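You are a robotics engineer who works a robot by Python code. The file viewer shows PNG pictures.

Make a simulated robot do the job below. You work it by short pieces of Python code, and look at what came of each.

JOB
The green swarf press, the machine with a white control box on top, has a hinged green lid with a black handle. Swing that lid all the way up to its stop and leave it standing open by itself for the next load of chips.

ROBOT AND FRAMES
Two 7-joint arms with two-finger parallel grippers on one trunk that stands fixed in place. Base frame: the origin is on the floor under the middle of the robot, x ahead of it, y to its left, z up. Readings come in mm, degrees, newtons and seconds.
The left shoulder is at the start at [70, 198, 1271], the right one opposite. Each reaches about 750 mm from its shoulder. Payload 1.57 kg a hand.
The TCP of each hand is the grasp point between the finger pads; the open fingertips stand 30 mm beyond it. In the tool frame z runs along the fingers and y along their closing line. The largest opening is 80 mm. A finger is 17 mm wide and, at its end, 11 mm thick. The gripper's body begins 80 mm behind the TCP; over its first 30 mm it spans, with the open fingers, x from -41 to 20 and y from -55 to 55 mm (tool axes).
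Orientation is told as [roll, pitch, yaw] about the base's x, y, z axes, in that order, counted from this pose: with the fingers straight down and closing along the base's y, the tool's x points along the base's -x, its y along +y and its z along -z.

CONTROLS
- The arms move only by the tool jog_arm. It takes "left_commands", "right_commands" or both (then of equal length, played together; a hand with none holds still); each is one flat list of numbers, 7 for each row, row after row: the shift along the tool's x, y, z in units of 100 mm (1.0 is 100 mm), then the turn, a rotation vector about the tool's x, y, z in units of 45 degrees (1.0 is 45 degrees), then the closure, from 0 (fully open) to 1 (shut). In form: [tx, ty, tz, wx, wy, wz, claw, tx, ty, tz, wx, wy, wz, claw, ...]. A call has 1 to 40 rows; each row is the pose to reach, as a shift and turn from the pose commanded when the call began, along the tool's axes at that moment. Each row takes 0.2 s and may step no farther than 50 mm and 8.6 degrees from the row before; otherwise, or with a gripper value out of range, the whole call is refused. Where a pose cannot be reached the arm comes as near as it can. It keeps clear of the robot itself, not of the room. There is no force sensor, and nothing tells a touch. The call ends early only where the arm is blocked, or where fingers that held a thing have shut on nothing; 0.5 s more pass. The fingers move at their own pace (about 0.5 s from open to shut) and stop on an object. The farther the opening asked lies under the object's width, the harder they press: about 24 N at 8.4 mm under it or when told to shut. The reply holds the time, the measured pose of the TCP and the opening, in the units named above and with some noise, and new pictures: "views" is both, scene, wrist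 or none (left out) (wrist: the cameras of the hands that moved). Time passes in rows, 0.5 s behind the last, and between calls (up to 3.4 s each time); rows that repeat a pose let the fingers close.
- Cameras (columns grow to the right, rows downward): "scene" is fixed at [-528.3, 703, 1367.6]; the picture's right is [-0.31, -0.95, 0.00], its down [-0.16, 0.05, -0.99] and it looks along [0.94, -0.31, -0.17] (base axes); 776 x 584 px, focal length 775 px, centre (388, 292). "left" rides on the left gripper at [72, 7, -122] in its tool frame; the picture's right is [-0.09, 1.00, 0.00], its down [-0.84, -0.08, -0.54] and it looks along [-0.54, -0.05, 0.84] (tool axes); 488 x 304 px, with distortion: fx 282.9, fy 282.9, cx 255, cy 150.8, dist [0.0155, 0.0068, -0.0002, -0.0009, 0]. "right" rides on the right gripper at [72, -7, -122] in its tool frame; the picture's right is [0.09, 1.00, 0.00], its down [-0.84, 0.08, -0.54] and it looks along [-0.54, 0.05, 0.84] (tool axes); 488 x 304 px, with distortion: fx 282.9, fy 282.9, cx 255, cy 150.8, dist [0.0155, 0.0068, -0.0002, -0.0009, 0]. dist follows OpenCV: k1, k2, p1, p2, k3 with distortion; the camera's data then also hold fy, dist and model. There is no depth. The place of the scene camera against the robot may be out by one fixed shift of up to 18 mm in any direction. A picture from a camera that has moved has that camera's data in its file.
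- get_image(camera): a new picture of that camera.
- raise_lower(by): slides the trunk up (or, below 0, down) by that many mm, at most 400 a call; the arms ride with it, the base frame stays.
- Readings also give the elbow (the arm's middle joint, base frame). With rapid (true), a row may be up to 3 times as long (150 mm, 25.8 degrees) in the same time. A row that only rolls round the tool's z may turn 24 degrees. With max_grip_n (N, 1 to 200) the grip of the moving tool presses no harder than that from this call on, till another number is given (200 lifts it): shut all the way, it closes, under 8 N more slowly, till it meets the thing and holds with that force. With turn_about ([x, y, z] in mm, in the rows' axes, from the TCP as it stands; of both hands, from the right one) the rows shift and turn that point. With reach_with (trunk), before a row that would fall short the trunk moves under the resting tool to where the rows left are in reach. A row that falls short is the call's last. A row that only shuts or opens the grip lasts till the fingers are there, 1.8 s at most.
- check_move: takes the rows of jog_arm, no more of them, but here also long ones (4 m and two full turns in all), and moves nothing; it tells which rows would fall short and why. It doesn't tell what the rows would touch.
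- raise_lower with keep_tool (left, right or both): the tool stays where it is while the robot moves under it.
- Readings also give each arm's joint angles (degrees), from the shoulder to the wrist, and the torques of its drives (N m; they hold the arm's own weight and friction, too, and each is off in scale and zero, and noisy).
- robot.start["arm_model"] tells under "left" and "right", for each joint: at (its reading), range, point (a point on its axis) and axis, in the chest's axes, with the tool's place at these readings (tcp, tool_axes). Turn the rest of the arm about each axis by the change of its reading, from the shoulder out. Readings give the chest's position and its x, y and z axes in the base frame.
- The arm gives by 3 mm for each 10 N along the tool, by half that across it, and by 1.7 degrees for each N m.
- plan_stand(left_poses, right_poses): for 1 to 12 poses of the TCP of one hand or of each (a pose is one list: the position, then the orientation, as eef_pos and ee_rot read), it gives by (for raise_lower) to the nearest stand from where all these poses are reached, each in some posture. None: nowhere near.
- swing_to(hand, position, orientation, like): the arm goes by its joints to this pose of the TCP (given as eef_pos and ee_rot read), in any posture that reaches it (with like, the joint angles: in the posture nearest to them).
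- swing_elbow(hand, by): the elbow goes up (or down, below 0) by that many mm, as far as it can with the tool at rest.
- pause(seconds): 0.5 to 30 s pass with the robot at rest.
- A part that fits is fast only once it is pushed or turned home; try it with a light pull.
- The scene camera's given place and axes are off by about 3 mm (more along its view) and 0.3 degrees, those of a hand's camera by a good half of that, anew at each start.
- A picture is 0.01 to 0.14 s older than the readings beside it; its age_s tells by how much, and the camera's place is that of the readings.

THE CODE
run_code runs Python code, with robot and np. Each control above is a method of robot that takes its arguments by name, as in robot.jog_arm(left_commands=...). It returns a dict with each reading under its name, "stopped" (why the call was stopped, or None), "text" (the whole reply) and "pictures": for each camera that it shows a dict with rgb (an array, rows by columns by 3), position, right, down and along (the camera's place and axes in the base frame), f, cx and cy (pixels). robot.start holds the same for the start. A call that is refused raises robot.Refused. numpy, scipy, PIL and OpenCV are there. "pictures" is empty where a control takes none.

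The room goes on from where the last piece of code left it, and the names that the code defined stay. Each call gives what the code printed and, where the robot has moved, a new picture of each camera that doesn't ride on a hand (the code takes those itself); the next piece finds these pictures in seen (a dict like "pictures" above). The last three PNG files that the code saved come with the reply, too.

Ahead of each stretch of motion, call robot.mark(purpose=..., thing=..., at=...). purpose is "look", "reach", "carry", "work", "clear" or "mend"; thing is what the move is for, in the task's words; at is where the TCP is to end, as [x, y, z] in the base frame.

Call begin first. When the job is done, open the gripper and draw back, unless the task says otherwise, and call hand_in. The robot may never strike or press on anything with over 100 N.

Request:
begin()

```text
The code runs in /workdir/runs/start0.
time_s: 0.0
left_eef_pos: [361.7, 402.0, 1333.6]
left_ee_rot: [0.0, 0.1, -0.1]
left_width: 79.9
left_joint angles: [1.6, 122.7, 27.5, 92.0, 127.0, -113.3, 17.6]
left_joint torques: [5.63, 7.66, 5.29, -2.24, -0.7, -0.01, -0.11]
left_elbow: [92.5, 402.4, 1419.1]
right_eef_pos: [330.5, 6.9, 1396.1]
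right_ee_rot: [0.0, 0.1, -0.2]
right_width: 80.0
right_joint angles: [140.1, 14.3, -78.6, 80.9, 139.2, -115.1, 83.6]
right_joint torques: [7.21, 2.71, 2.98, -3.59, -0.65, 0.02, 0.01]
right_elbow: [225.4, -236.8, 1465.7]
trunk travel left (down, up): [-844.0, 96.0]
chest position: [2.8, 0.8, 1270.0]
chest axes: [[1.0, -0.0004, -0.0018], [0.0004, 1.0, -0.0013], [0.0018, 0.0013, 1.0]]
at 0 s; pictures: scene
```

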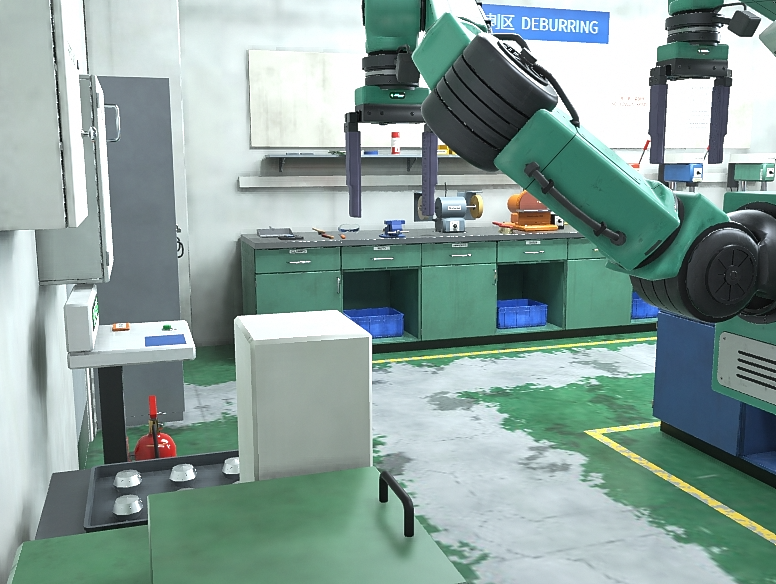

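```python
from PIL import Image
import json
print(robot.start.keys())
print(robot.start['arm_model'])
P={}
for c in ['scene','left','right']:
    r=robot.get_image(camera=c)
    p=r['pictures'][c]; P[c]=p
    print(c,{k:v for k,v in p.items() if k!='rgb'})
    im=Image.fromarray(p['rgb']); im=im.resize((im.width*2,im.height*2),Image.LANCZOS); im.save(f'{c}0.png')
```

```text
dict_keys(['stopped', 'text', 'time_s', 'left_eef_pos', 'left_ee_rot', 'left_width', 'left_joint angles', 'left_joint torques', 'left_elbow', 'right_eef_pos', 'right_ee_rot', 'right_width', 'right_joint angles', 'right_joint torques', 'right_elbow', 'trunk travel left (down, up)', 'chest position', 'chest axes', 'pictures', 'arm_model'])
{'left': {'at': [1.62, 122.67, 27.54, 91.98, 127.02, -113.25, 17.61], 'range': [[-66.0, 170.0], [-23.0, 147.0], [-147.0, 147.0], [2.0, 144.0], [-164.0, 164.0], [-115.0, 115.0], [-172.0, 172.0]], 'point': [[67.7, 131.9, 0.6], [67.7, 196.7, 0.7], [66.4, 259.8, 41.2], [87.9, 399.9, 147.3], [168.1, 397.6, 198.9], [355.1, 398.2, 275.9], [355.2, 398.3, 220.9]], 'axis': [[0.0, -1.0, -0.0013], [0.9995, 0.0, 0.0302], [0.0163, -0.8411, -0.5407], [0.4847, 0.4796, -0.7315], [-0.8746, 0.279, -0.3965], [-0.303, -0.953, -0.0024], [-0.0025, -0.0017, 1.0]], 'slides': [False, False, False, False, False, False, False], 'tcp': [355.6, 398.5, 65.9], 'tool_axes': [[-1.0, 0.0005, -0.0025], [0.0005, 1.0, 0.0017], [0.0025, 0.0017, -1.0]]}, 'right': {'at': [140.14, 14.25, -78.62, 80.91, 139.18, -115.14, 83.59], 'range': [[-66.0, 170.0], [-23.0, 147.0], [-147.0, 147.0], [2.0, 144.0], [-164.0, 164.0], [-115.0, 115.0], [-172.0, 172.0]], 'point': [[67.7, -135.1, 0.3], [67.7, -200.0, 0.2], [114.1, -218.5, 56.0], [222.6, -235.3, 195.0], [248.8, -164.3, 253.0], [325.3, 3.6, 335.8], [325.5, 3.7, 280.8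]], 'axis': [[0.0, -1.0, -0.0013], [0.7688, 0.0008, -0.6395], [0.6198, -0.2471, 0.7448], [-0.7848, -0.1919, 0.5893], [0.1006, 0.8988, 0.4266], [0.9937, -0.1123, 0.0024], [0.0026, 0.0017, -1.0]], 'slides': [False, False, False, False, False, False, False], 'tcp': [325.9, 3.9, 125.8], 'tool_axes': [[-1.0, 0.0006, -0.0026], [0.0006, 1.0, 0.0017], [0.0026, 0.0017, -1.0]]}}
scene {'position': array([-528.3,  703. , 1367.6]), 'right': array([-0.3111, -0.9504,  0.    ]), 'down': array([-0.1589,  0.052 , -0.9859]), 'along': array([ 0.937 , -0.3068, -0.1671]), 'f': 774.7, 'cx': 388.0, 'cy': 292.0, 'age_s': 0.097}
left {'position': array([ 289.3,  407.9, 1455.3]), 'right': array([ 0.0936,  0.9956, -0.0024]), 'down': array([ 0.8374, -0.0774,  0.541 ]), 'along': array([ 0.5385, -0.0525, -0.841 ]), 'f': 282.9, 'cx': 255.0, 'cy': 150.8, 'fy': 282.9, 'dist': array([ 0.0155,  0.0068, -0.0002, -0.0009,  0.    ]), 'model': 'radial', 'age_s': 0.05}
right {'position': array([ 259.5,    1.8, 1517. ]), 'right': array([-0.0903,  0.9959, -0.0017]), 'down': array([0.8371, 0.0768, 0.5417]), 'along': array([ 0.5397,  0.0475, -0.8406]), 'f': 282.9, 'cx': 255.0, 'cy': 150.8, 'fy': 282.9, 'dist': array([ 0.0155,  0.0068, -0.0002, -0.0009,  0.    ]), 'model': 'radial', 'age_s': 0.032}
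at 0 s; pictures: scene0.png, left0.png, right0.png
```

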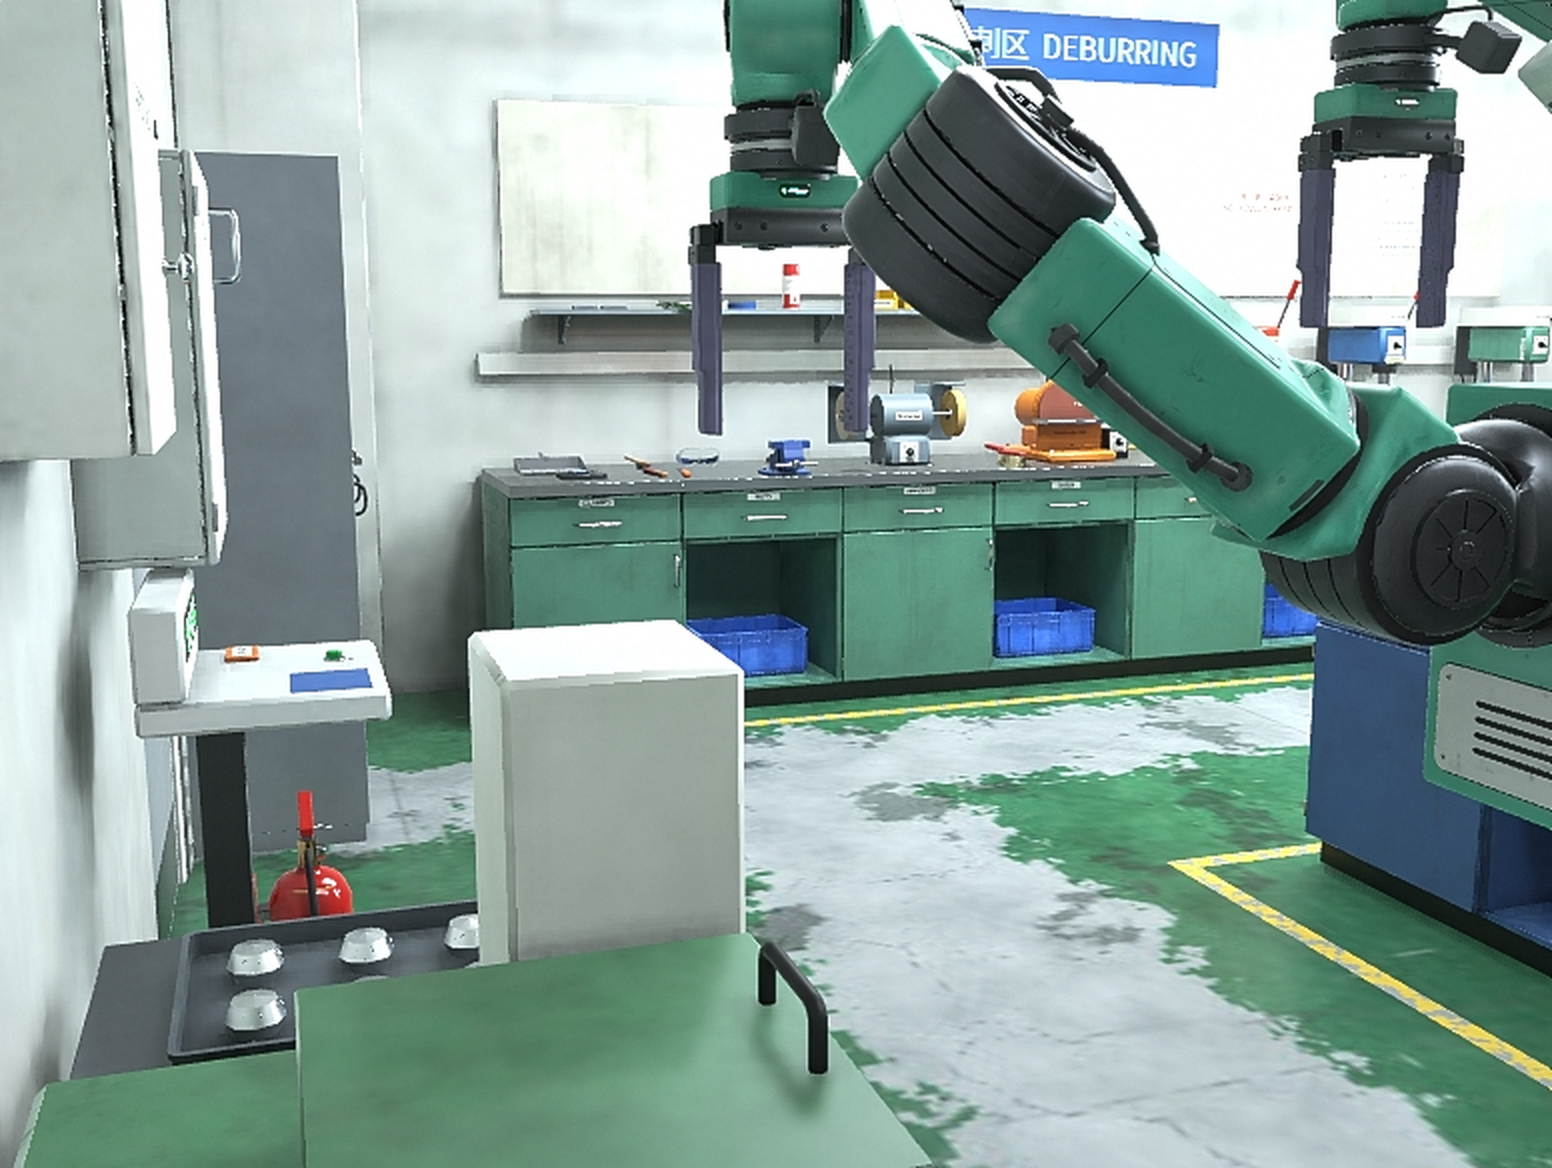

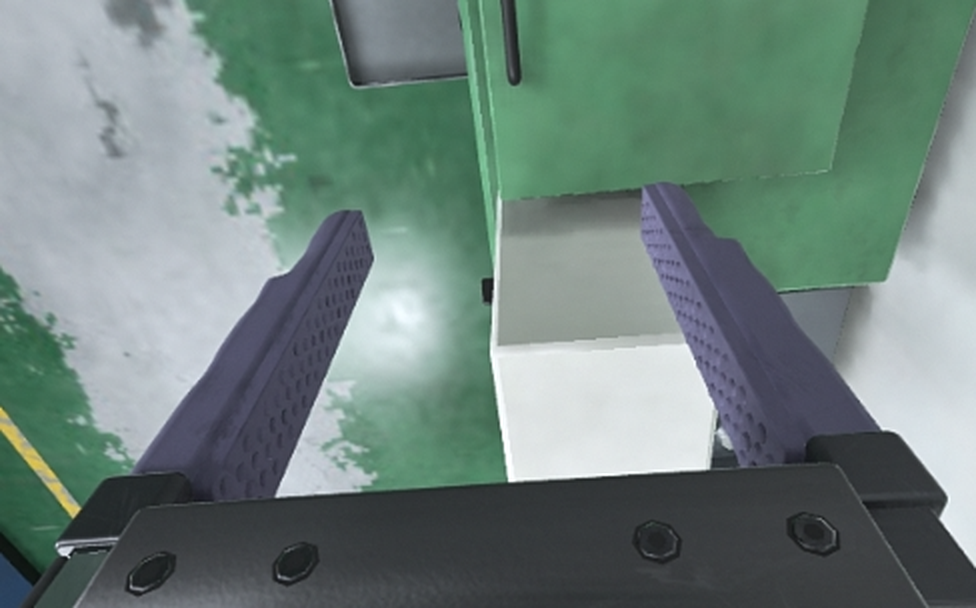

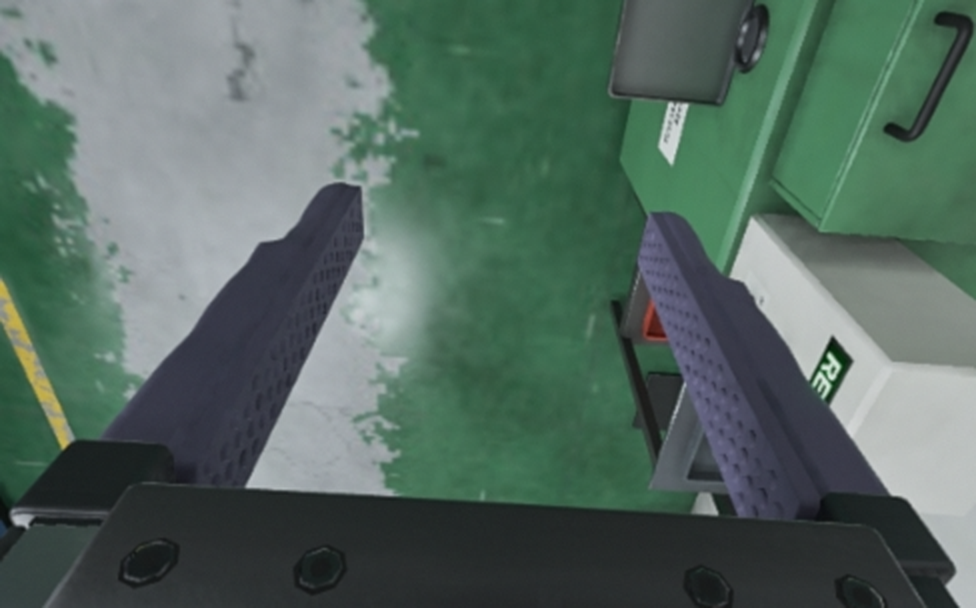

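```python
import cv2
def crop(p,x0,y0,x1,y1,s,name):
    im=Image.fromarray(p['rgb']).crop((x0,y0,x1,y1)); im=im.resize((im.width*s,im.height*s),Image.BICUBIC); im.save(name)
crop(P['scene'],320,430,490,584,7,'a.png')
crop(P['right'],340,0,488,140,8,'b.png')
crop(P['left'],200,0,488,200,5,'c.png')
def ray(p,u,v):
    if 'dist' in p:
        K=np.array([[p['f'],0,p['cx']],[0,p['fy'],p['cy']],[0,0,1.]])
        x,y=cv2.undistortPoints(np.array([[[u,v]]],float),K,np.array(p['dist']))[0,0]
    else: x,y=(u-p['cx'])/p['f'],(v-p['cy'])/p['f']
    d=np.array(p['along'])+x*np.array(p['right'])+y*np.array(p['down'])
    return np.array(p['position'],float),d/np.linalg.norm(d)
def tri(*obs):
    A=np.zeros((3,3));b=np.zeros(3);rs=[]
    for p,u,v in obs:
        o,d=ray(p,u,v);M=np.eye(3)-np.outer(d,d);A+=M;b+=M@o;rs.append((o,M))
    X=np.linalg.solve(A,b)
    return X.round(1),[round(float(np.linalg.norm(M@(X-o))),1) for o,M in rs]
def onz(p,u,v,z,ax=2):
    o,d=ray(p,u,v);return (o+d*(z-o[ax])/d[ax]).round(1)
def proj(p,X):
    X=np.atleast_2d(np.array(X,float))-np.array(p['position'])
    c=np.stack([X@np.array(p['right']),X@np.array(p['down']),X@np.array(p['along'])],1)
    K=np.array([[p['f'],0,p['cx']],[0,p.get('fy',p['f']),p['cy']],[0,0,1.]])
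    uv,_=cv2.projectPoints(c,np.zeros(3),np.zeros(3),K,np.array(p.get('dist',np.zeros(5))))
    return uv[:,0]
```

```text
at 0 s; pictures: a.png, b.png, c.png
```

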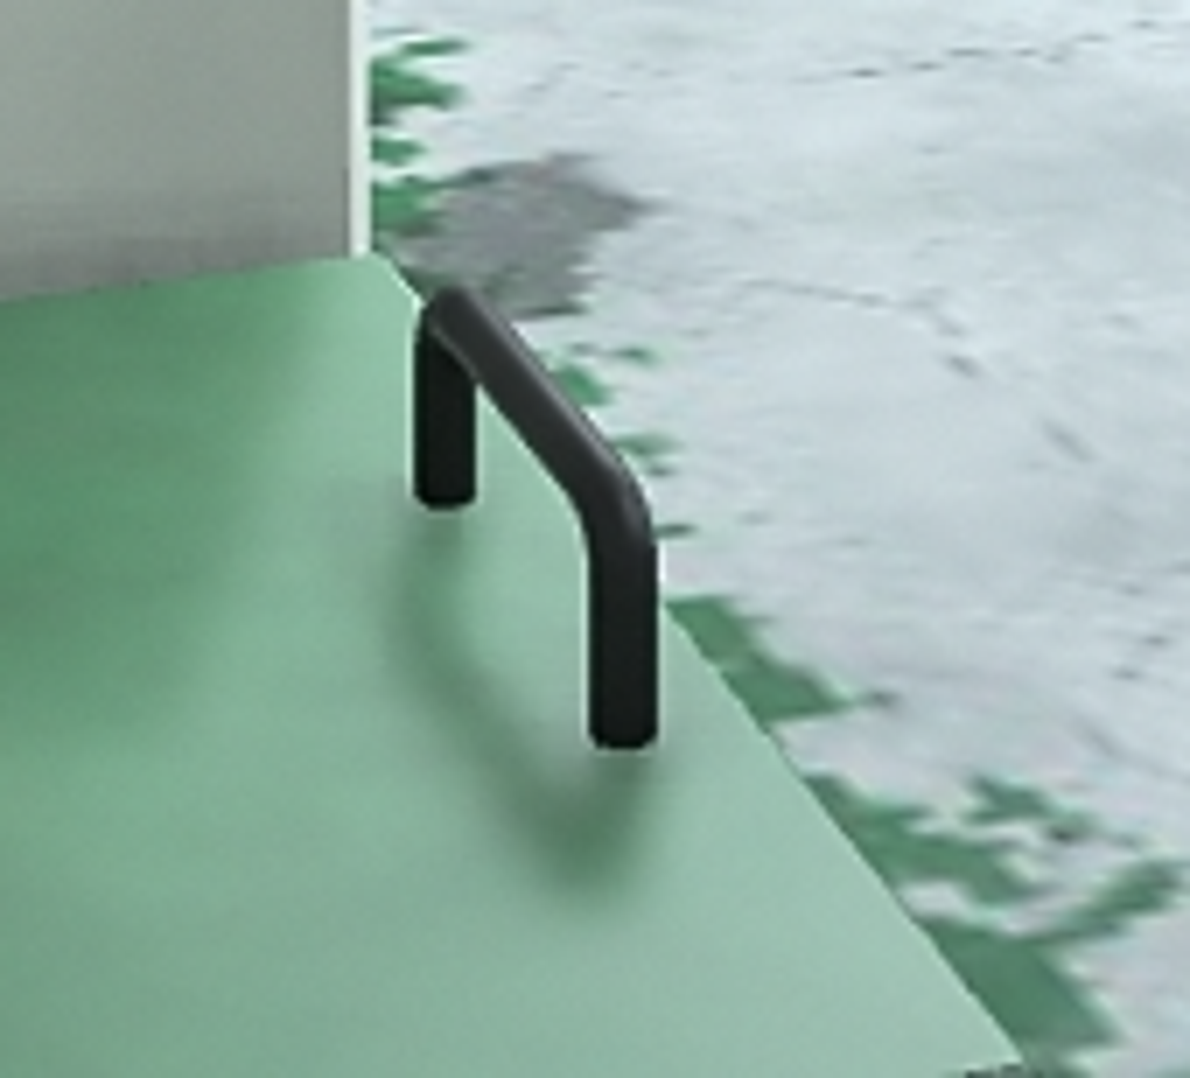

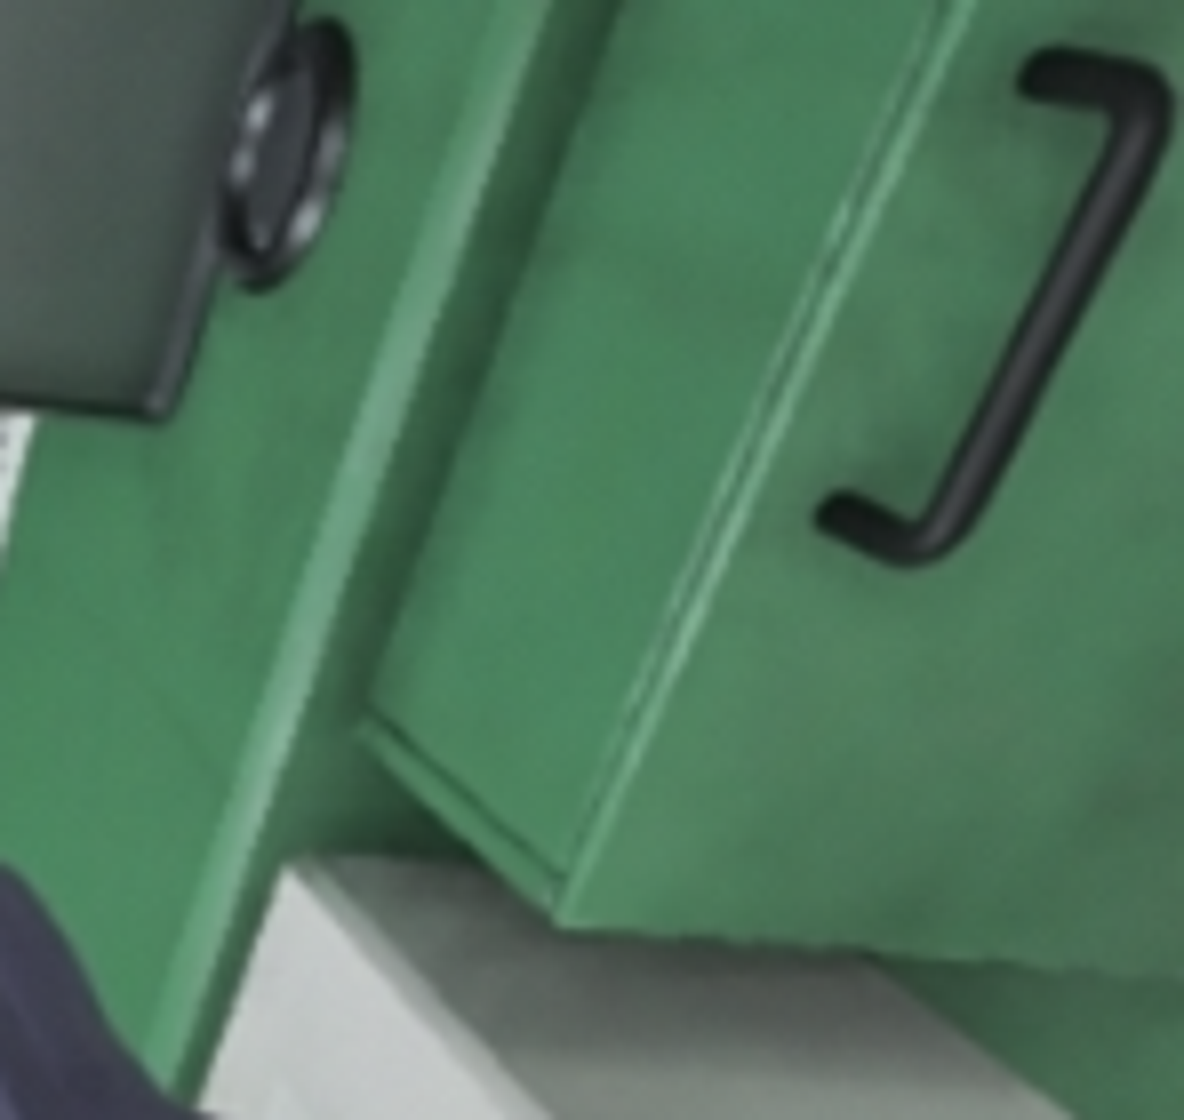

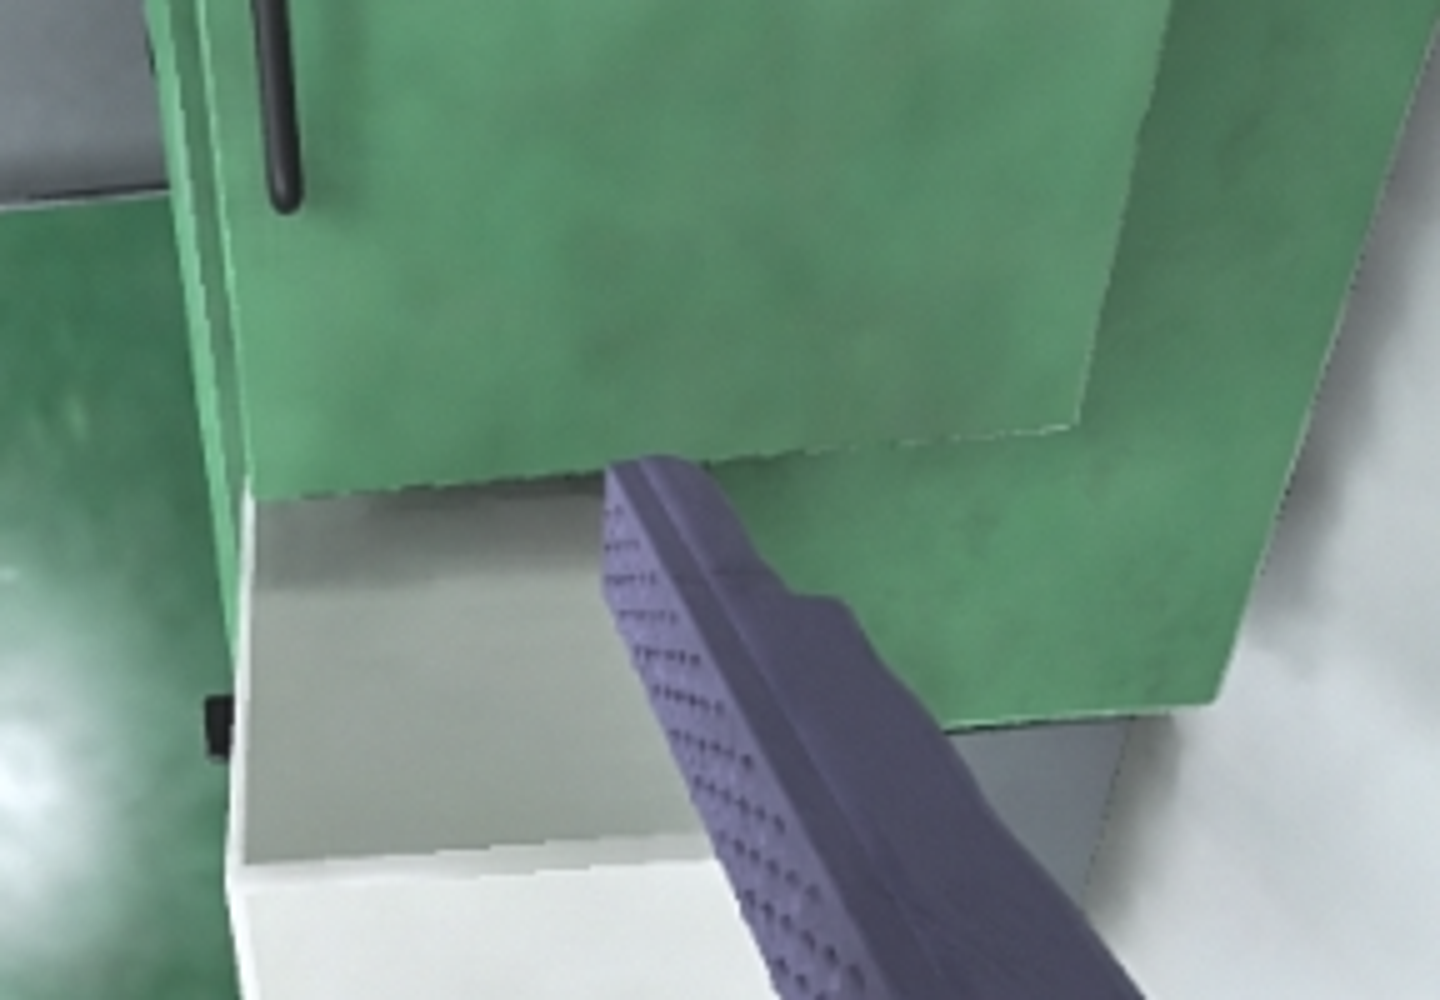

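```python
S,L,R=P['scene'],P['left'],P['right']
s=lambda x,y:(S,320+x/7,430+y/7)
r=lambda x,y:(R,340+x/8,y/8)
l=lambda x,y:(L,200+x/5,y/5)
print('lid far front corner LR',tri(r(560,925),l(252,502)),'all',tri(r(560,925),l(252,502),s(378,256)),'RS',tri(r(560,925),s(378,256)),'LS',tri(l(252,502),s(378,256)))
print('far foot',tri(r(838,512),s(445,498)))
print('near foot',tri(r(1045,75),s(623,737)))
print('far bend',tri(r(925,548),s(450,312)),tri(r(925,548),l(286,198)),tri(s(450,312),l(286,198)))
print('near bend',tri(r(1142,95),s(617,500)))
print('lid far back corner',tri(l(1078,428),(S,147.5,495.5)))
print('box top near front corner',tri(l(232,875),(S,371.5,335.5)),tri(l(232,875),(R,444,182)))
print('body far back corner',tri(l(1215,705),(S,21,543)))
for z in [955,965,975]:
    print(z,onz(*s(1022,1060),z),onz(*s(378,256),z),onz(S,147.5,495.5,z),onz(S,151.5,583,z),onz(*l(1078,428),z),onz(*l(1172,2),z),onz(*l(200,2),z),onz(*l(252,502),z))
```

```text
lid far front corner LR (array([508. , 377.1, 930.1]), [1.3, 1.3]) all (array([511.7, 380.9, 921.6]), [1.8, 4.6, 3.3]) RS (array([513.6, 383.7, 920.3]), [0.0, 0.0]) LS (array([512.1, 380.2, 920.2]), [3.8, 3.8])
far foot (array([392.6, 407.6, 922.2]), [0.0, 0.0])
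near foot (array([291.6, 408. , 922.8]), [0.1, 0.1])
far bend (array([391. , 407. , 959.9]), [0.2, 0.2]) (array([388.1, 401.2, 967.3]), [1.0, 1.0]) (array([389.6, 404.2, 960. ]), [3.2, 3.2])
near bend (array([293.2, 406.1, 963.3]), [2.9, 2.9])
lid far back corner (array([512. , 703.1, 919.2]), [2.3, 2.3])
box top near front corner (array([ 554.9,  371.5, 1109.2]), [2.7, 2.7]) (array([ 551.5,  369.5, 1114.7]), [1.5, 1.5])
body far back corner (array([750.3, 899.5, 763.3]), [2.8, 2.8])
955 [123.9 407.8 955. ] [432.9 408.4 955. ] [432.2 704.8 955. ] [218.1 705.2 955. ] [496.2 681.  955. ] [359.3 679.8 955. ] [329.6 379.6 955. ] [496.3 378.6 955. ]
965 [108.1 415.  965. ] [409.6 415.6 965. ] [408.9 704.8 965. ] [200.1 705.2 965. ] [492.  675.6 965. ] [357.9 674.4 965. ] [328.8 380.1 965. ] [492.2 379.2 965. ]
975 [ 92.2 422.1 975. ] [386.3 422.7 975. ] [385.6 704.8 975. ] [182.  705.1 975. ] [487.9 670.1 975. ] [356.5 669.  975. ] [328.  380.7 975. ] [488.1 379.8 975. ]
at 0 s; pictures: none, as the robot has not moved
```

```python
crop(S,330,30,460,230,6,'a.png')
crop(S,630,0,776,180,6,'b.png')
crop(S,0,0,260,584,2,'c.png')
for tcp in [robot.start['left_eef_pos'],robot.start['right_eef_pos']]:
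    t=np.array(tcp)
    for sy in (1,-1):
        print(proj(S,[t+[-8.5,sy*40,-30],t+[-8.5,sy*51,-30],t+[8.5,sy*40,-30],t+[8.5,sy*51,-30]]).round(1).tolist())
```

```text
[[365.9, 215.5], [356.9, 215.7], [361.9, 214.5], [353.1, 214.7]]
[[429.0, 214.1], [437.5, 213.9], [424.1, 213.2], [432.4, 213.0]]
[[666.6, 161.8], [659.4, 161.8], [658.2, 161.8], [651.1, 161.8]]
[[717.5, 161.8], [724.3, 161.8], [708.5, 161.8], [715.3, 161.8]]
at 0 s; pictures: a.png, b.png, c.png
```

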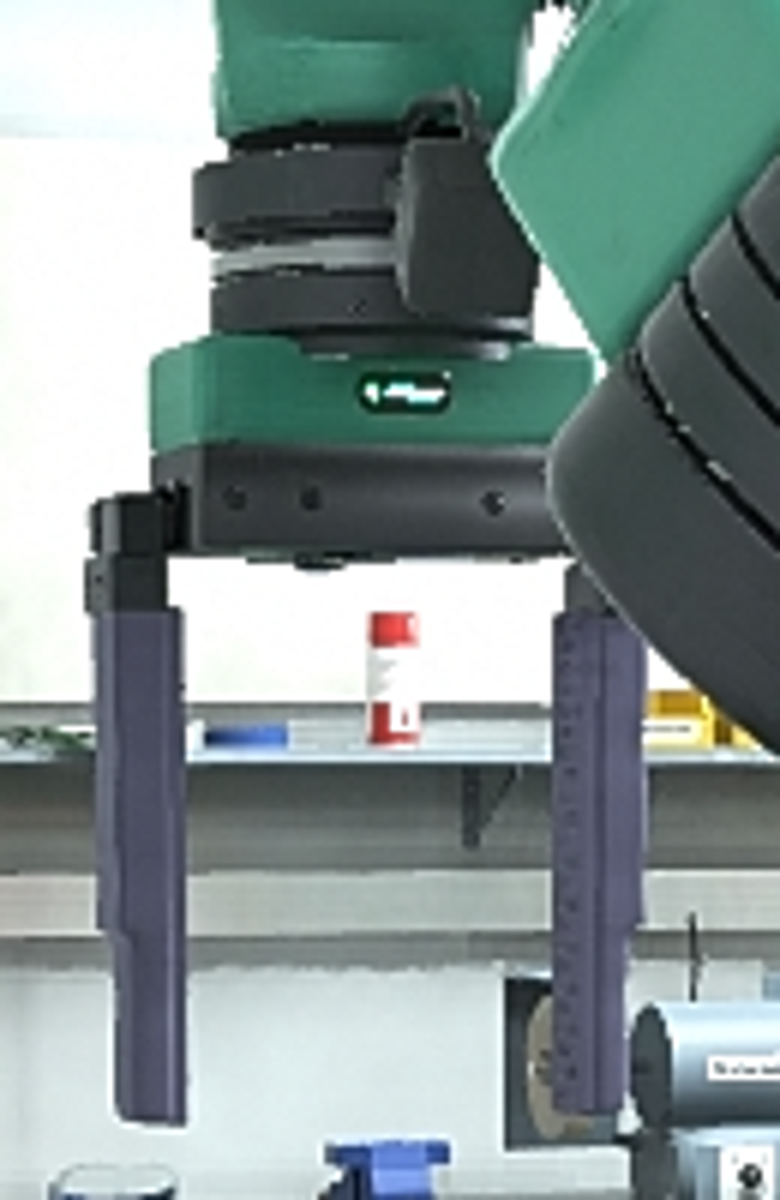

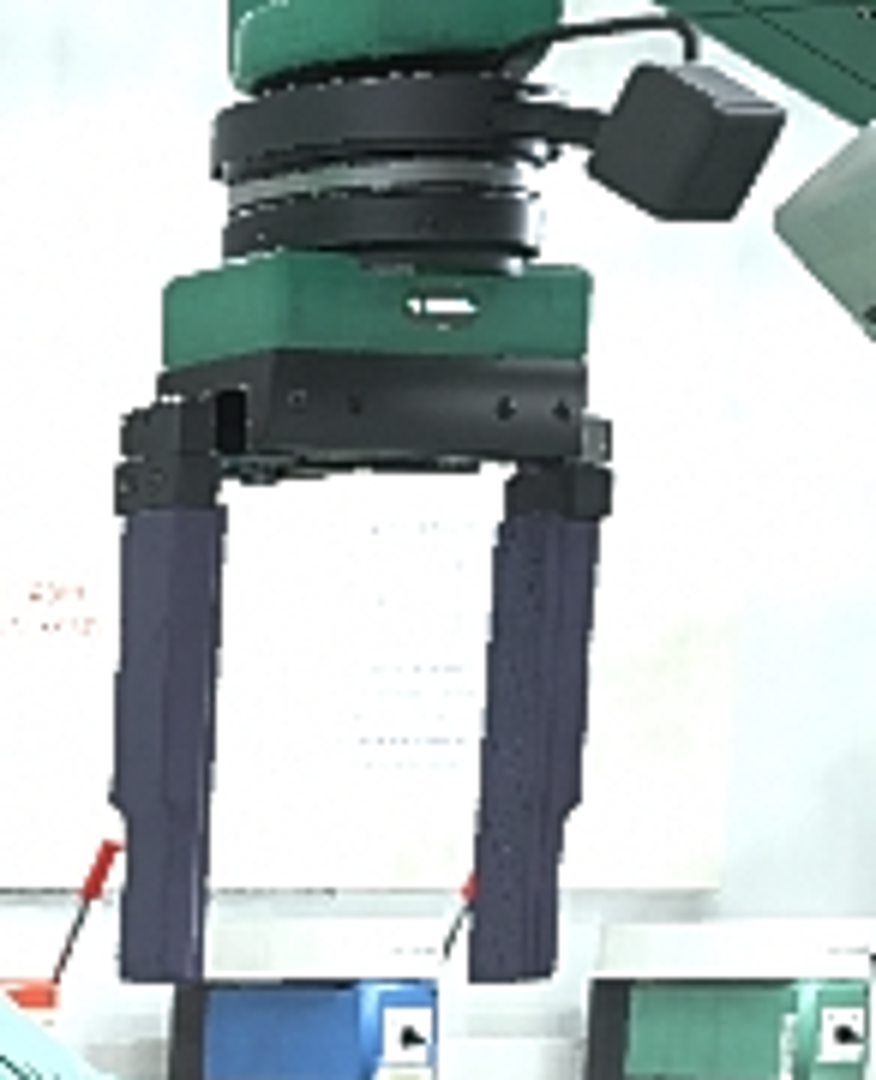

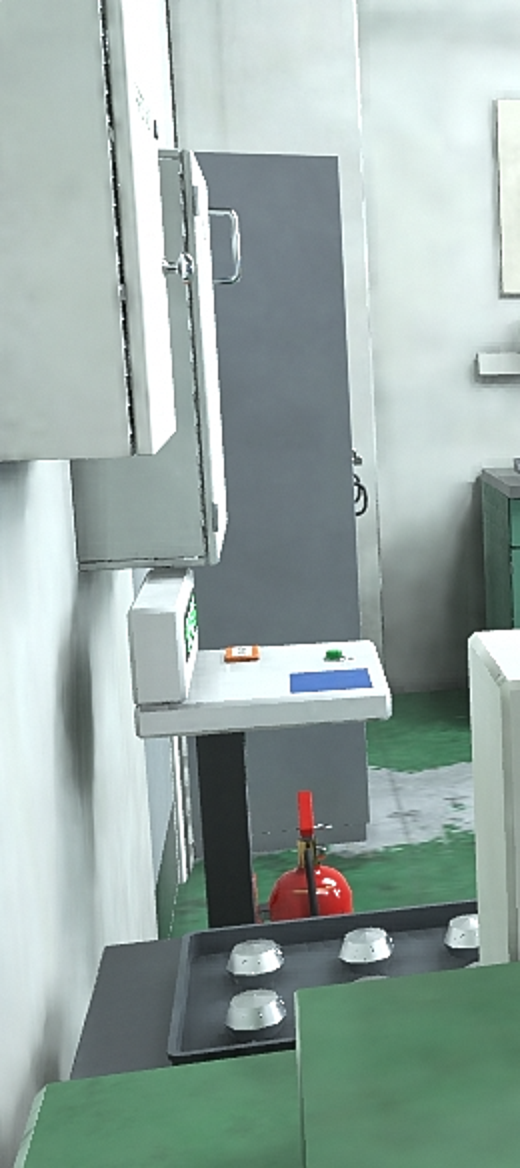

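```python
from scipy.optimize import least_squares
from scipy.spatial.transform import Rotation as Rot
def adj(p,d):
    q=dict(p);Rm=Rot.from_rotvec(np.radians(d[3:6])).as_matrix()
    q['position']=np.array(p['position'])+d[:3]
    for k in('right','down','along'):q[k]=Rm@np.array(p[k])
    return q
tl=np.array(robot.start['left_eef_pos']);tr=np.array(robot.start['right_eef_pos'])
def res(v):
    x1,x0,y0,y1,z,hx0,hx1,hy,hz,yaw=v[:10]
    Sc,Lc,Rc=adj(S,v[10:16]),adj(L,v[16:22]),adj(R,v[22:28])
    Rz=Rot.from_euler('z',yaw,degrees=True).as_matrix();c=np.array([340,403,0])
    W=lambda *X:Rz@(np.array(X)-c)+c
    e=[]
    def ob(cam,X,o,sg=0.7): e.extend((proj(cam,X)[0]-np.array(o[1:]))/sg)
    def ln(cam,A,B,o,sg=0.7):
        pts=proj(cam,np.linspace(A,B,30));u=np.array(o[1:]);i=min(np.argmin(np.linalg.norm(pts-u,axis=1)),28);d=pts[i+1]-pts[i];d/=np.linalg.norm(d);w=u-pts[i];e.append((d[0]*w[1]-d[1]*w[0])/sg)
    ob(Rc,W(x1,y0,z),r(560,925));ob(Lc,W(x1,y0,z),l(250,502));ob(Sc,W(x1,y0,z),s(378,256))
    ob(Lc,W(x1,y1,z),l(1080,429));ob(Sc,W(x1,y1,z),(S,147.5,495.5));ob(Sc,W(x0,y0,z),s(1024,1060))
    ob(Rc,W(hx1,hy,z),r(838,512));ob(Sc,W(hx1,hy,z),s(445,498));ob(Rc,W(hx0,hy,z),r(1045,75));ob(Sc,W(hx0,hy,z),s(623,737))
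    A,B=W(hx0,hy,hz),W(hx1,hy,hz)
    for cam,o in[(Lc,l(270,10)),(Lc,l(285,180)),(Rc,r(1112,185)),(Rc,r(975,470)),(Sc,s(500,360)),(Sc,s(580,458))]: ln(cam,A,B,o,0.5)
    ln(Lc,W(250,y1,z),W(x1,y1,z),l(1172,2));ln(Lc,W(250,y0,z),W(x1,y0,z),l(197,2));ln(Sc,W(x0,y1,z),W(x1,y1,z),(S,151.5,583));ln(Rc,W(250,y0,z),W(x1,y0,z),r(960,5))
    e.extend((proj(Sc,[tl+[-8.5,40,-30],tl+[8.5,-40,-30]]).mean(0)-[391.55,216.25])/0.8)
    e.extend((proj(Sc,[tr+[-8.5,40,-30],tr+[8.5,-40,-30]]).mean(0)-[686.25,163.4])/0.8)
    e.append((x0+x1-hx0-hx1)/2)
    e.extend(v[10:13]/9);e.extend(v[13:16]/0.25)
    for k in(16,22):e.extend(v[k:k+3]/1.7);e.extend(v[k+3:k+6]/0.2)
    return np.array(e)
v0=np.r_[510,175,378,700,926,290,391,403,965,0,np.zeros(18)]
sol=least_squares(res,v0);print(sol.x.round(2));print(sol.fun.round(1));print(np.sqrt(np.diag(np.linalg.inv(sol.jac.T@sol.jac))).round(1)[:10])
dS=sol.x[10:16]
AM=robot.start['arm_model']['left'];CP=np.array(robot.start['chest position']);CA=np.array(robot.start['chest axes']).T
def fk(q,dz=0):
    Rm=np.eye(3);t=np.zeros(3);pts=[]
    for i in range(7):
        a=np.array(AM['axis'][i]);p=np.array(AM['point'][i]);pts.append(Rm@p+t)
        Ri=Rot.from_rotvec(a/np.linalg.norm(a)*np.radians(q[i]-AM['at'][i])).as_matrix()
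        t=t+Rm@(p-Ri@p);Rm=Rm@Ri
    c=CP+[0,0,dz]
    return CA@(Rm@np.array(AM['tcp'])+t)+c,CA@Rm@np.array(AM['tool_axes']).T,[CA@p+c for p in pts]
print(fk(AM['at']))
```

```text
[ 5.0928e+02  1.7576e+02  3.7974e+02  6.9931e+02  9.2655e+02  2.9182e+02
  3.9203e+02  4.0364e+02  9.6751e+02  4.0000e-02  3.7800e+00 -6.1800e+00
  4.2000e-01 -3.0000e-02 -9.0000e-02  3.0000e-02  4.7000e-01  1.1100e+00
  1.8000e-01  1.6000e-01 -3.0000e-02  2.0000e-02  2.3000e-01  3.0000e-01
 -3.6000e-01 -2.0000e-02 -1.0000e-02 -0.0000e+00]
[ 0.6 -0.9  0.8  0.2  0.7 -0.4 -0.8 -0.2 -0.3 -0.7  0.6 -0.1 -0.6  0.1
 -0.2  0.1 -1.3 -0.  -0.   0.4 -0.1 -0.3  0.8 -0.1  0.3  0.3  0.8  0.2
 -0.2  0.5 -0.1  0.  -0.4  0.   0.6  0.4 -0.7  0.  -0.1 -0.4  0.1  0.3
  0.7  0.1  0.8 -0.2  0.1  0.1  0.2 -0.2 -0.1 -0.  -0. ]
[2.5 2.2 1.4 2.  2.2 2.1 2.3 1.3 2.1 0.2]
(array([ 358.67802,  399.24343, 1334.74187]), array([[-1.00000430e+00,  9.03060000e-04,  7.00680000e-04],
       [ 8.96750000e-04,  1.00000201e+00,  3.99000000e-04],
       [-7.00650000e-04,  3.99100000e-04, -1.00000671e+00]]), [array([  70.55384,  132.6737 , 1270.30667]), array([  70.57994,  197.47383, 1270.32243]), array([  69.37808,  260.627  , 1310.74274]), array([  91.1251 ,  400.85633, 1416.62191]), array([ 171.41706,  398.59133, 1468.08054]), array([ 358.5559 ,  399.21663, 1544.74316]), array([ 358.55694,  399.24509, 1489.74285])])
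at 0 s; pictures: none, as the robot has not moved
```

```python
np.set_printoptions(suppress=True,precision=1,linewidth=170)
R0=np.diag([-1.,1,-1])
def Rt(phi,p): return Rot.from_euler('x',phi,degrees=True).as_matrix()@Rot.from_euler('y',-p,degrees=True).as_matrix()@R0
def rpy2R(e): return Rot.from_euler('xyz',e,degrees=True).as_matrix()@R0
def R2rpy(Rm): return Rot.from_matrix(Rm@R0.T).as_euler('xyz',degrees=True)
H=np.array([0,699.3,922.5])
def lidpt(X,th,H=None):
    H=globals()['H'] if H is None else H
    return Rot.from_euler('x',-th,degrees=True).apply(np.array(X,float)-H)+H
rg=np.array(AM['range'])
def ik(pos,Rm,q0,dz=0):
    def f(q):
        t,Rq,_=fk(q,dz);return np.r_[t-pos,Rot.from_matrix(Rq@Rm.T).as_rotvec()*300,(q-q0)*0.01]
    so=least_squares(f,np.clip(q0,rg[:,0]+1.1,rg[:,1]-1.1),bounds=(rg[:,0]+1,rg[:,1]-1),max_nfev=40)
    return so.x,np.linalg.norm(so.fun[:6])
for p0,p1,ph0 in[(20,35,45),(30,30,45)]:
    print('pitch',p0,p1)
    q=np.array(AM['at'])
    bar=np.array([325,403.6,967.5])
    for a in np.linspace(0.2,1,5):
        Rm=Rt(ph0*a,p0*a);q,e=ik(tl+(bar-12*Rt(ph0,p0)[:,2]-tl)*a,Rm,q);print('app',q,round(e,1),fk(q)[2][3])
    for th in[15,30,45,60,75,85,90,95,98,100]:
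        rel=np.interp(th,[0,45,95],[ph0,85,116]);Rm=Rt(rel-th,np.interp(th,[0,95],[p0,p1]));pos=lidpt(bar,th)-12*Rm[:,2]
        q,e=ik(pos,Rm,q);print(th,pos,q,round(e,1),fk(q)[2][3],fk(q)[2][5])
```

```text
pitch 20 35
app [  18.8  110.7   10.   116.5  111.8 -106.6   26.2] 0.0 [  66.6  429.5 1366.8]
app [ 34.9 116.5 -18.7 135.9  98.9 -90.2  32.2] 0.0 [  33.1  425.2 1370.1]
app [ 152.2  108.1 -146.   143.    55.3 -113.2   30.4] 17.1 [  61.9  439.8 1203.9]
app [ 120.5  102.  -146.   143.    30.2  -95.7   43.2] 28.7 [  51.   445.1 1231.8]
app [  91.7   93.5 -146.   141.1    4.4  -91.3   63.4] 0.0 [  71.8  447.8 1247.2]
15 [ 320.4  417.7 1050.6] [ 110.1  109.2 -146.   143.     8.9  -88.8   40.8] 32.9 [  15.3  438.6 1225.3] [ 266.5  296.7 1173.8]
30 [ 320.   458.5 1117.5] [ 149.1  135.9 -146.   143.    15.7  -99.2   -3.1] 32.4 [   3.9  382.5 1113.7] [ 256.1  357.9 1262.2]
45 [ 319.5  515.2 1171.6] [ 154.2  137.5 -130.4  143.    27.2 -102.3  -15.2] 0.0 [  13.   381.9 1109.4] [ 223.9  395.1 1314.9]
60 [ 319.1  584.5 1209.7] [ 162.8  129.3 -120.   125.4   41.4 -102.6  -25.6] 0.0 [  42.9  406.2 1132.9] [ 215.8  481.6 1360.8]
75 [ 318.7  661.4 1228.7] [ 167.7  118.4 -116.3  101.    50.   -97.9  -35.8] 0.0 [  62.1  429.2 1173.2] [ 207.9  576.  1385.4]
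85 [ 318.4  714.2 1230.1] [ 169.   108.8 -117.2   80.1   56.5  -91.7  -43.5] 0.0 [  72.3  441.9 1211.7] [ 202.7  640.7 1389.2]
90 [ 318.3  740.4 1227.3] [ 169.   102.4 -119.7   66.8   61.9  -87.1  -48.2] 0.0 [  78.6  446.7 1238.3] [ 200.2  672.9 1387.4]
95 [ 318.1  766.4 1222.3] [ 165.3   92.2 -125.2   48.3   74.3  -79.8  -55. ] 0.0 [  89.6  448.  1278.9] [ 197.7  704.8 1383. ]
98 [ 318.1  782.  1218.4] [ 139.    78.5 -111.2   23.1   90.4  -76.   -65.4] 7.2 [ 127.8  437.  1320.6] [ 196.   720.6 1379.8]
100 [ 318.1  792.3 1215.3] [ 137.8   79.1 -109.3   23.    90.1  -76.1  -64.9] 19.6 [ 126.7  437.8 1318.2] [ 193.2  722.3 1374.8]
pitch 30 30
app [  23.7  114.     4.1  118.   113.1 -102.    25. ] 0.0 [  54.4  424.9 1376.2]
app [ 36.7 124.  -22.4 139.1  99.9 -80.5  30.9] 0.0 [  12.9  410.6 1390.6]
app [ 153.1  114.  -146.   143.    49.1 -110.    24.1] 31.0 [  51.8  432.1 1182. ]
app [ 114.3  108.7 -146.   143.    16.6  -85.1   41. ] 40.5 [  20.5  439.1 1222.3]
app [  84.3  100.8 -146.   140.4  -13.8  -81.4   64.8] 0.0 [  37.1  445.8 1250.4]
15 [ 319.   418.2 1050.1] [ 102.7  117.6 -146.   143.    -6.1  -75.3   41.6] 35.6 [ -23.6  426.2 1225.3] [ 233.1  306.7 1155.4]
30 [ 319.   458.8 1117.1] [ 154.5  146.  -146.   143.    11.7  -94.5  -13.9] 37.9 [   6.2  350.1 1081.2] [ 241.2  368.8 1255.8]
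45 [ 319.   515.3 1171.4] [ 163.9  144.8 -133.7  143.    22.  -103.5  -24.5] 0.0 [  36.   358.1 1080. ] [ 214.   398.5 1310.8]
60 [ 319.   584.6 1209.7] [ 169.   131.3 -122.8  125.1   38.3 -104.8  -28.8] 0.0 [  57.5  400.7 1122.8] [ 214.   482.1 1360. ]
75 [ 319.   661.3 1228.9] [ 169.   117.5 -118.1  100.4   48.8  -99.3  -35.2] 0.0 [  65.8  430.5 1176.1] [ 214.   574.3 1388.6]
85 [ 319.   714.  1230.4] [ 169.   106.8 -119.6   79.    55.7  -92.8  -41.7] 0.0 [  74.9  443.7 1219.5] [ 214.   637.8 1395.6]
90 [ 319.   740.3 1227.8] [ 168.6   99.7 -123.    65.3   61.6  -87.9  -46. ] 0.0 [  81.9  447.7 1248.7] [ 214.   669.6 1395.3]
95 [ 319.   766.2 1222.9] [ 161.5   88.1 -128.2   45.8   76.4  -79.7  -52.6] 0.0 [  96.6  446.5 1293.3] [ 214.   701.1 1392.7]
98 [ 319.   781.8 1218.9] [ 138.6   76.4 -115.9   23.1   90.3  -76.6  -62.4] 9.6 [ 134.9  434.4 1324.6] [ 211.4  714.8 1388.7]
100 [ 319.   792.1 1215.9] [ 137.7   77.1 -114.4   23.    90.1  -76.7  -62. ] 22.2 [ 133.5  435.3 1322.2] [ 208.1  716.8 1383.6]
at 0 s; pictures: none, as the robot has not moved
```

```python
cmd=[tl.copy(),rpy2R([0,0,0])]
def rows(poses):
    out=[]
    for pos,Rm,c in poses:
        out+=list(cmd[1].T@(np.array(pos)-cmd[0])/100)+list(np.degrees(Rot.from_matrix(cmd[1].T@Rm).as_rotvec())/45)+[c]
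    return [float(x) for x in out]
bar=np.array([320,403.6,967.5])
def arcpose(th,dep=6):
    phi=np.interp(th,[0,20,70,88,100],[10,12,28,28,18]);p=np.interp(th,[0,20,80],[5,8,35])
    Rm=Rt(phi,p);return lidpt(bar,th)-dep*Rm[:,2],Rm
g,Rg=arcpose(0)
plan=[(g-80*Rg[:,2],Rg,.4),(g,Rg,.4)]+[(*arcpose(t,np.interp(t,[0,80],[6,12])),1) for t in list(range(5,91,5))+[92,94,95,96,97,98,99,100]]
print(robot.check_move(left_commands=rows(plan))['text'])
q=np.array(AM['at'])
for a in np.linspace(.2,1,5): q,e=ik(tl+(plan[0][0]-tl)*a,Rt(10*a,5*a),q)
for pos,Rm,c in plan:
    q,e=ik(pos,Rm,q);f=fk(q);print(pos,q,round(e,1),f[2][3],round(np.linalg.norm(f[2][5]-f[2][1])))
```

```text
left hand would fall short: row 26, 27, 28 (row 26: the arm is stretched; short by 4.0 mm and 1.0 degrees; no clear posture reaches the last pose from here; it does with the tool turned by [25.0, -5.0, 16.0] degrees about the base axes; with reach_with the robot looks for a place from which the rows are in reach)
[ 312.5  388.7 1051.9] [ 143.1  120.9 -140.9  143.    61.5 -108.4   26.9] 0.0 [  20.1  420.9 1166.7] 272
[319.5 402.6 973.4] [ 128.2  115.4 -146.   135.3   53.5  -87.5   28.5] 0.0 [  11.9  430.  1194.7] 300
[319.4 407.5 999.3] [ 129.   117.2 -140.9  137.4   55.7  -92.1   26.4] 0.0 [   7.7  427.7 1191.3] 293
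[ 319.2  414.6 1024.7] [ 130.4  118.5 -136.1  138.5   58.4  -96.3   24.2] 0.0 [   6.   426.4 1188.8] 289
[ 319.1  423.9 1049.4] [ 132.2  119.1 -131.5  138.7   61.2 -100.2   21.8] 0.0 [   6.5  425.9 1187.1] 289
[ 319.   435.3 1073.2] [ 134.1  119.3 -127.2  138.    63.9 -103.6   19.3] 0.0 [   8.7  426.3 1186.6] 293
[ 318.6  448.5 1095.8] [ 135.4  120.2 -123.2  138.    64.1 -105.5   16.1] 0.0 [   7.4  425.1 1184.3] 293
[ 318.2  463.6 1117.1] [ 136.7  120.8 -119.5  137.2   64.2 -106.8   12.5] 0.0 [   7.1  424.5 1182.8] 297
[ 317.8  480.5 1137. ] [ 137.9  121.1 -116.1  135.6   64.  -107.4    8.5] 0.0 [   7.5  424.3 1182.1] 303
[ 317.4  499.  1155.2] [ 138.9  121.2 -113.1  133.4   63.5 -107.3    4.1] 0.0 [   8.4  424.5 1182. ] 311
[ 316.9  519.  1171.7] [ 139.9  121.1 -110.4  130.6   62.8 -106.5   -0.5] 0.0 [   9.5  425.  1182.5] 322
[ 316.4  540.4 1186.4] [ 140.6  120.8 -108.1  127.3   62.  -105.    -5.4] 0.0 [  10.8  425.7 1183.5] 334
[ 315.9  562.9 1199.1] [ 141.3  120.4 -106.2  123.5   61.1 -102.9  -10.4] 0.0 [  12.2  426.6 1184.8] 348
[ 315.4  586.5 1209.7] [ 141.9  119.9 -104.6  119.2   60.3 -100.2  -15.5] 0.0 [  13.9  427.6 1186.3] 363
[ 314.9  610.9 1218.1] [ 142.4  119.3 -103.3  114.5   59.6  -97.   -20.6] 0.0 [  15.8  428.7 1188.2] 379
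[ 314.3  635.9 1224.3] [ 143.   118.5 -102.4  109.4   59.3  -93.3  -25.9] 0.0 [  18.   430.  1190.5] 396
[ 313.7  661.6 1228.4] [ 143.9  116.8 -101.5  102.4   60.6  -90.1  -31.2] 0.0 [  23.3  432.9 1195.7] 419
[ 313.1  687.7 1230.2] [ 144.7  114.6 -101.1   94.7   62.3  -86.7  -36.7] 0.0 [  29.3  436.  1202.4] 442
[ 313.1  713.7 1229.7] [ 144.8  110.8 -101.4   85.7   63.4  -84.   -41.2] 0.0 [  38.8  440.8 1215.5] 466
[ 313.1  739.9 1227. ] [ 145.   105.1 -102.2   73.4   66.3  -81.8  -46.3] 0.0 [  53.2  445.8 1235. ] 495
[ 313.1  750.5 1225.4] [ 145.   101.5 -102.7   66.2   68.6  -81.2  -48.9] 0.0 [  62.4  447.7 1247.6] 509
[ 313.1  761.  1223.4] [ 144.8   97.2 -103.6   57.6   71.6  -80.2  -52.1] 0.0 [  73.5  448.7 1262.8] 523
[ 313.1  766.2 1222.3] [ 144.5   94.5 -104.3   52.4   73.5  -79.6  -54.1] 0.0 [  80.5  448.7 1272. ] 530
[ 313.1  771.4 1221. ] [ 143.8   91.3 -105.2   46.1   76.2  -78.7  -56.6] 0.0 [  89.2  447.8 1283.1] 537
[ 313.1  776.6 1219.7] [ 142.1   86.7 -106.2   37.5   80.2  -77.6  -60.2] 0.0 [ 102.2  445.3 1298. ] 544
[ 313.1  781.7 1218.3] [ 139.3   78.8 -110.6   23.    89.2  -75.6  -66.6] 2.0 [ 126.4  437.5 1320. ] 549
[ 313.1  786.8 1216.8] [ 139.7   79.  -111.5   23.    89.9  -75.4  -66.4] 7.8 [ 125.7  437.8 1319.2] 549
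[ 313.1  791.9 1215.2] [ 139.4   79.3 -111.3   23.    90.1  -75.3  -66.2] 13.6 [ 125.1  438.2 1318.1] 549
at 0 s; pictures: scene
```

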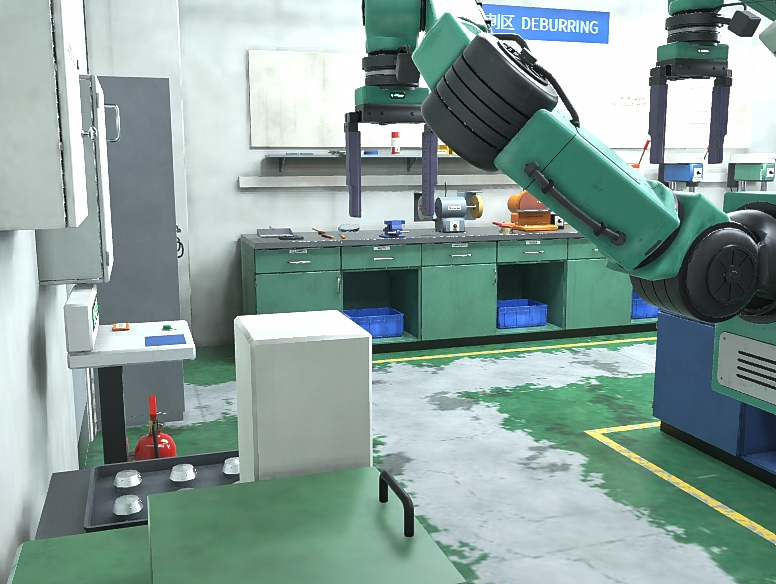

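```python
def arcpose(th,dep=6):
    phi=np.interp(th,[0,20,70,88,100],[6,10,28,28,18]);p=np.interp(th,[0,20,80],[5,8,35])
    Rm=Rt(phi,p);return lidpt(bar,th)-dep*Rm[:,2],Rm
g,Rg=arcpose(0)
pre=g-55*Rg[:,2]
LOG=[]
def go(poses,views='both',**kw):
    r_=robot.jog_arm(left_commands=rows(poses),views=views,**kw)
    if r_['stopped'] is None: cmd[0]=np.array(poses[-1][0],float);cmd[1]=poses[-1][1]
    print(r_['text']);print('stopped',r_['stopped'],'| aim',np.array(poses[-1][0]),R2rpy(poses[-1][1]))
    LOG.append(r_)
    if 'left' in r_['pictures']:
        crop(r_['pictures']['left'],0,0,488,304,3,'left.png')
    return r_
n=11;ps=[]
for i in range(1,n+1):
    a=i/n;a=0.35*a+0.65*(3*a*a-2*a**3);b=a**2
    ps.append((tl+(pre-tl)*np.array([b,b,a]),Rt(6*b,5*b),0.45*min(1,1.5*a)))
print(robot.check_move(left_commands=rows(ps))['text'])
robot.mark(purpose='reach',thing='black handle of the green lid',at=[float(x) for x in g])
r1=go(ps)
L1=r1['pictures']['left']
print(proj(L1,[[320,403.6,967.5],[380,403.6,967.5],[392,403.6,926.5],[292,403.6,926.5],[292,403.6,962]])*3)
```

```text
every row is in reach
time_s: 3.2
left_eef_pos: [312.7, 395.7, 1030.0]
left_ee_rot: [5.8, -4.9, -0.6]
left_width: 44.0
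left_joint angles: [26.8, 121.6, -48.5, 141.1, 86.5, -56.6, 34.2]
left_joint torques: [3.76, 7.35, 4.76, -0.7, -0.68, 0.07, -0.1]
left_elbow: [34.1, 421.9, 1379.6]
right_eef_pos: [330.5, 7.4, 1395.9]
right_ee_rot: [-0.1, 0.1, -0.2]
right_width: 80.0
right_joint angles: [140.0, 14.3, -78.7, 81.1, 139.1, -115.0, 83.6]
right_joint torques: [7.19, 2.68, 2.95, -3.62, -0.62, 0.01, 0.03]
right_elbow: [227.4, -234.6, 1467.9]
left joints allow a turn about the tool's z of: [200.0, -130.0]
trunk travel left (down, up): [-844.0, 96.0]
chest position: [2.7, 1.9, 1272.1]
chest axes: [[1.0, 0.0, -0.0016], [0.0, 1.0, -0.0013], [0.0016, 0.0013, 1.0]]
stopped None | aim [ 314.7  397.2 1027.9] [ 6.  -5.  -0.5]
[[769.6 291.2]
 [789.5 489.6]
 [775.6 437. ]
 [740.7 114.5]
 [754.8 161.8]]
at 3 s; pictures: scene, left.png
```

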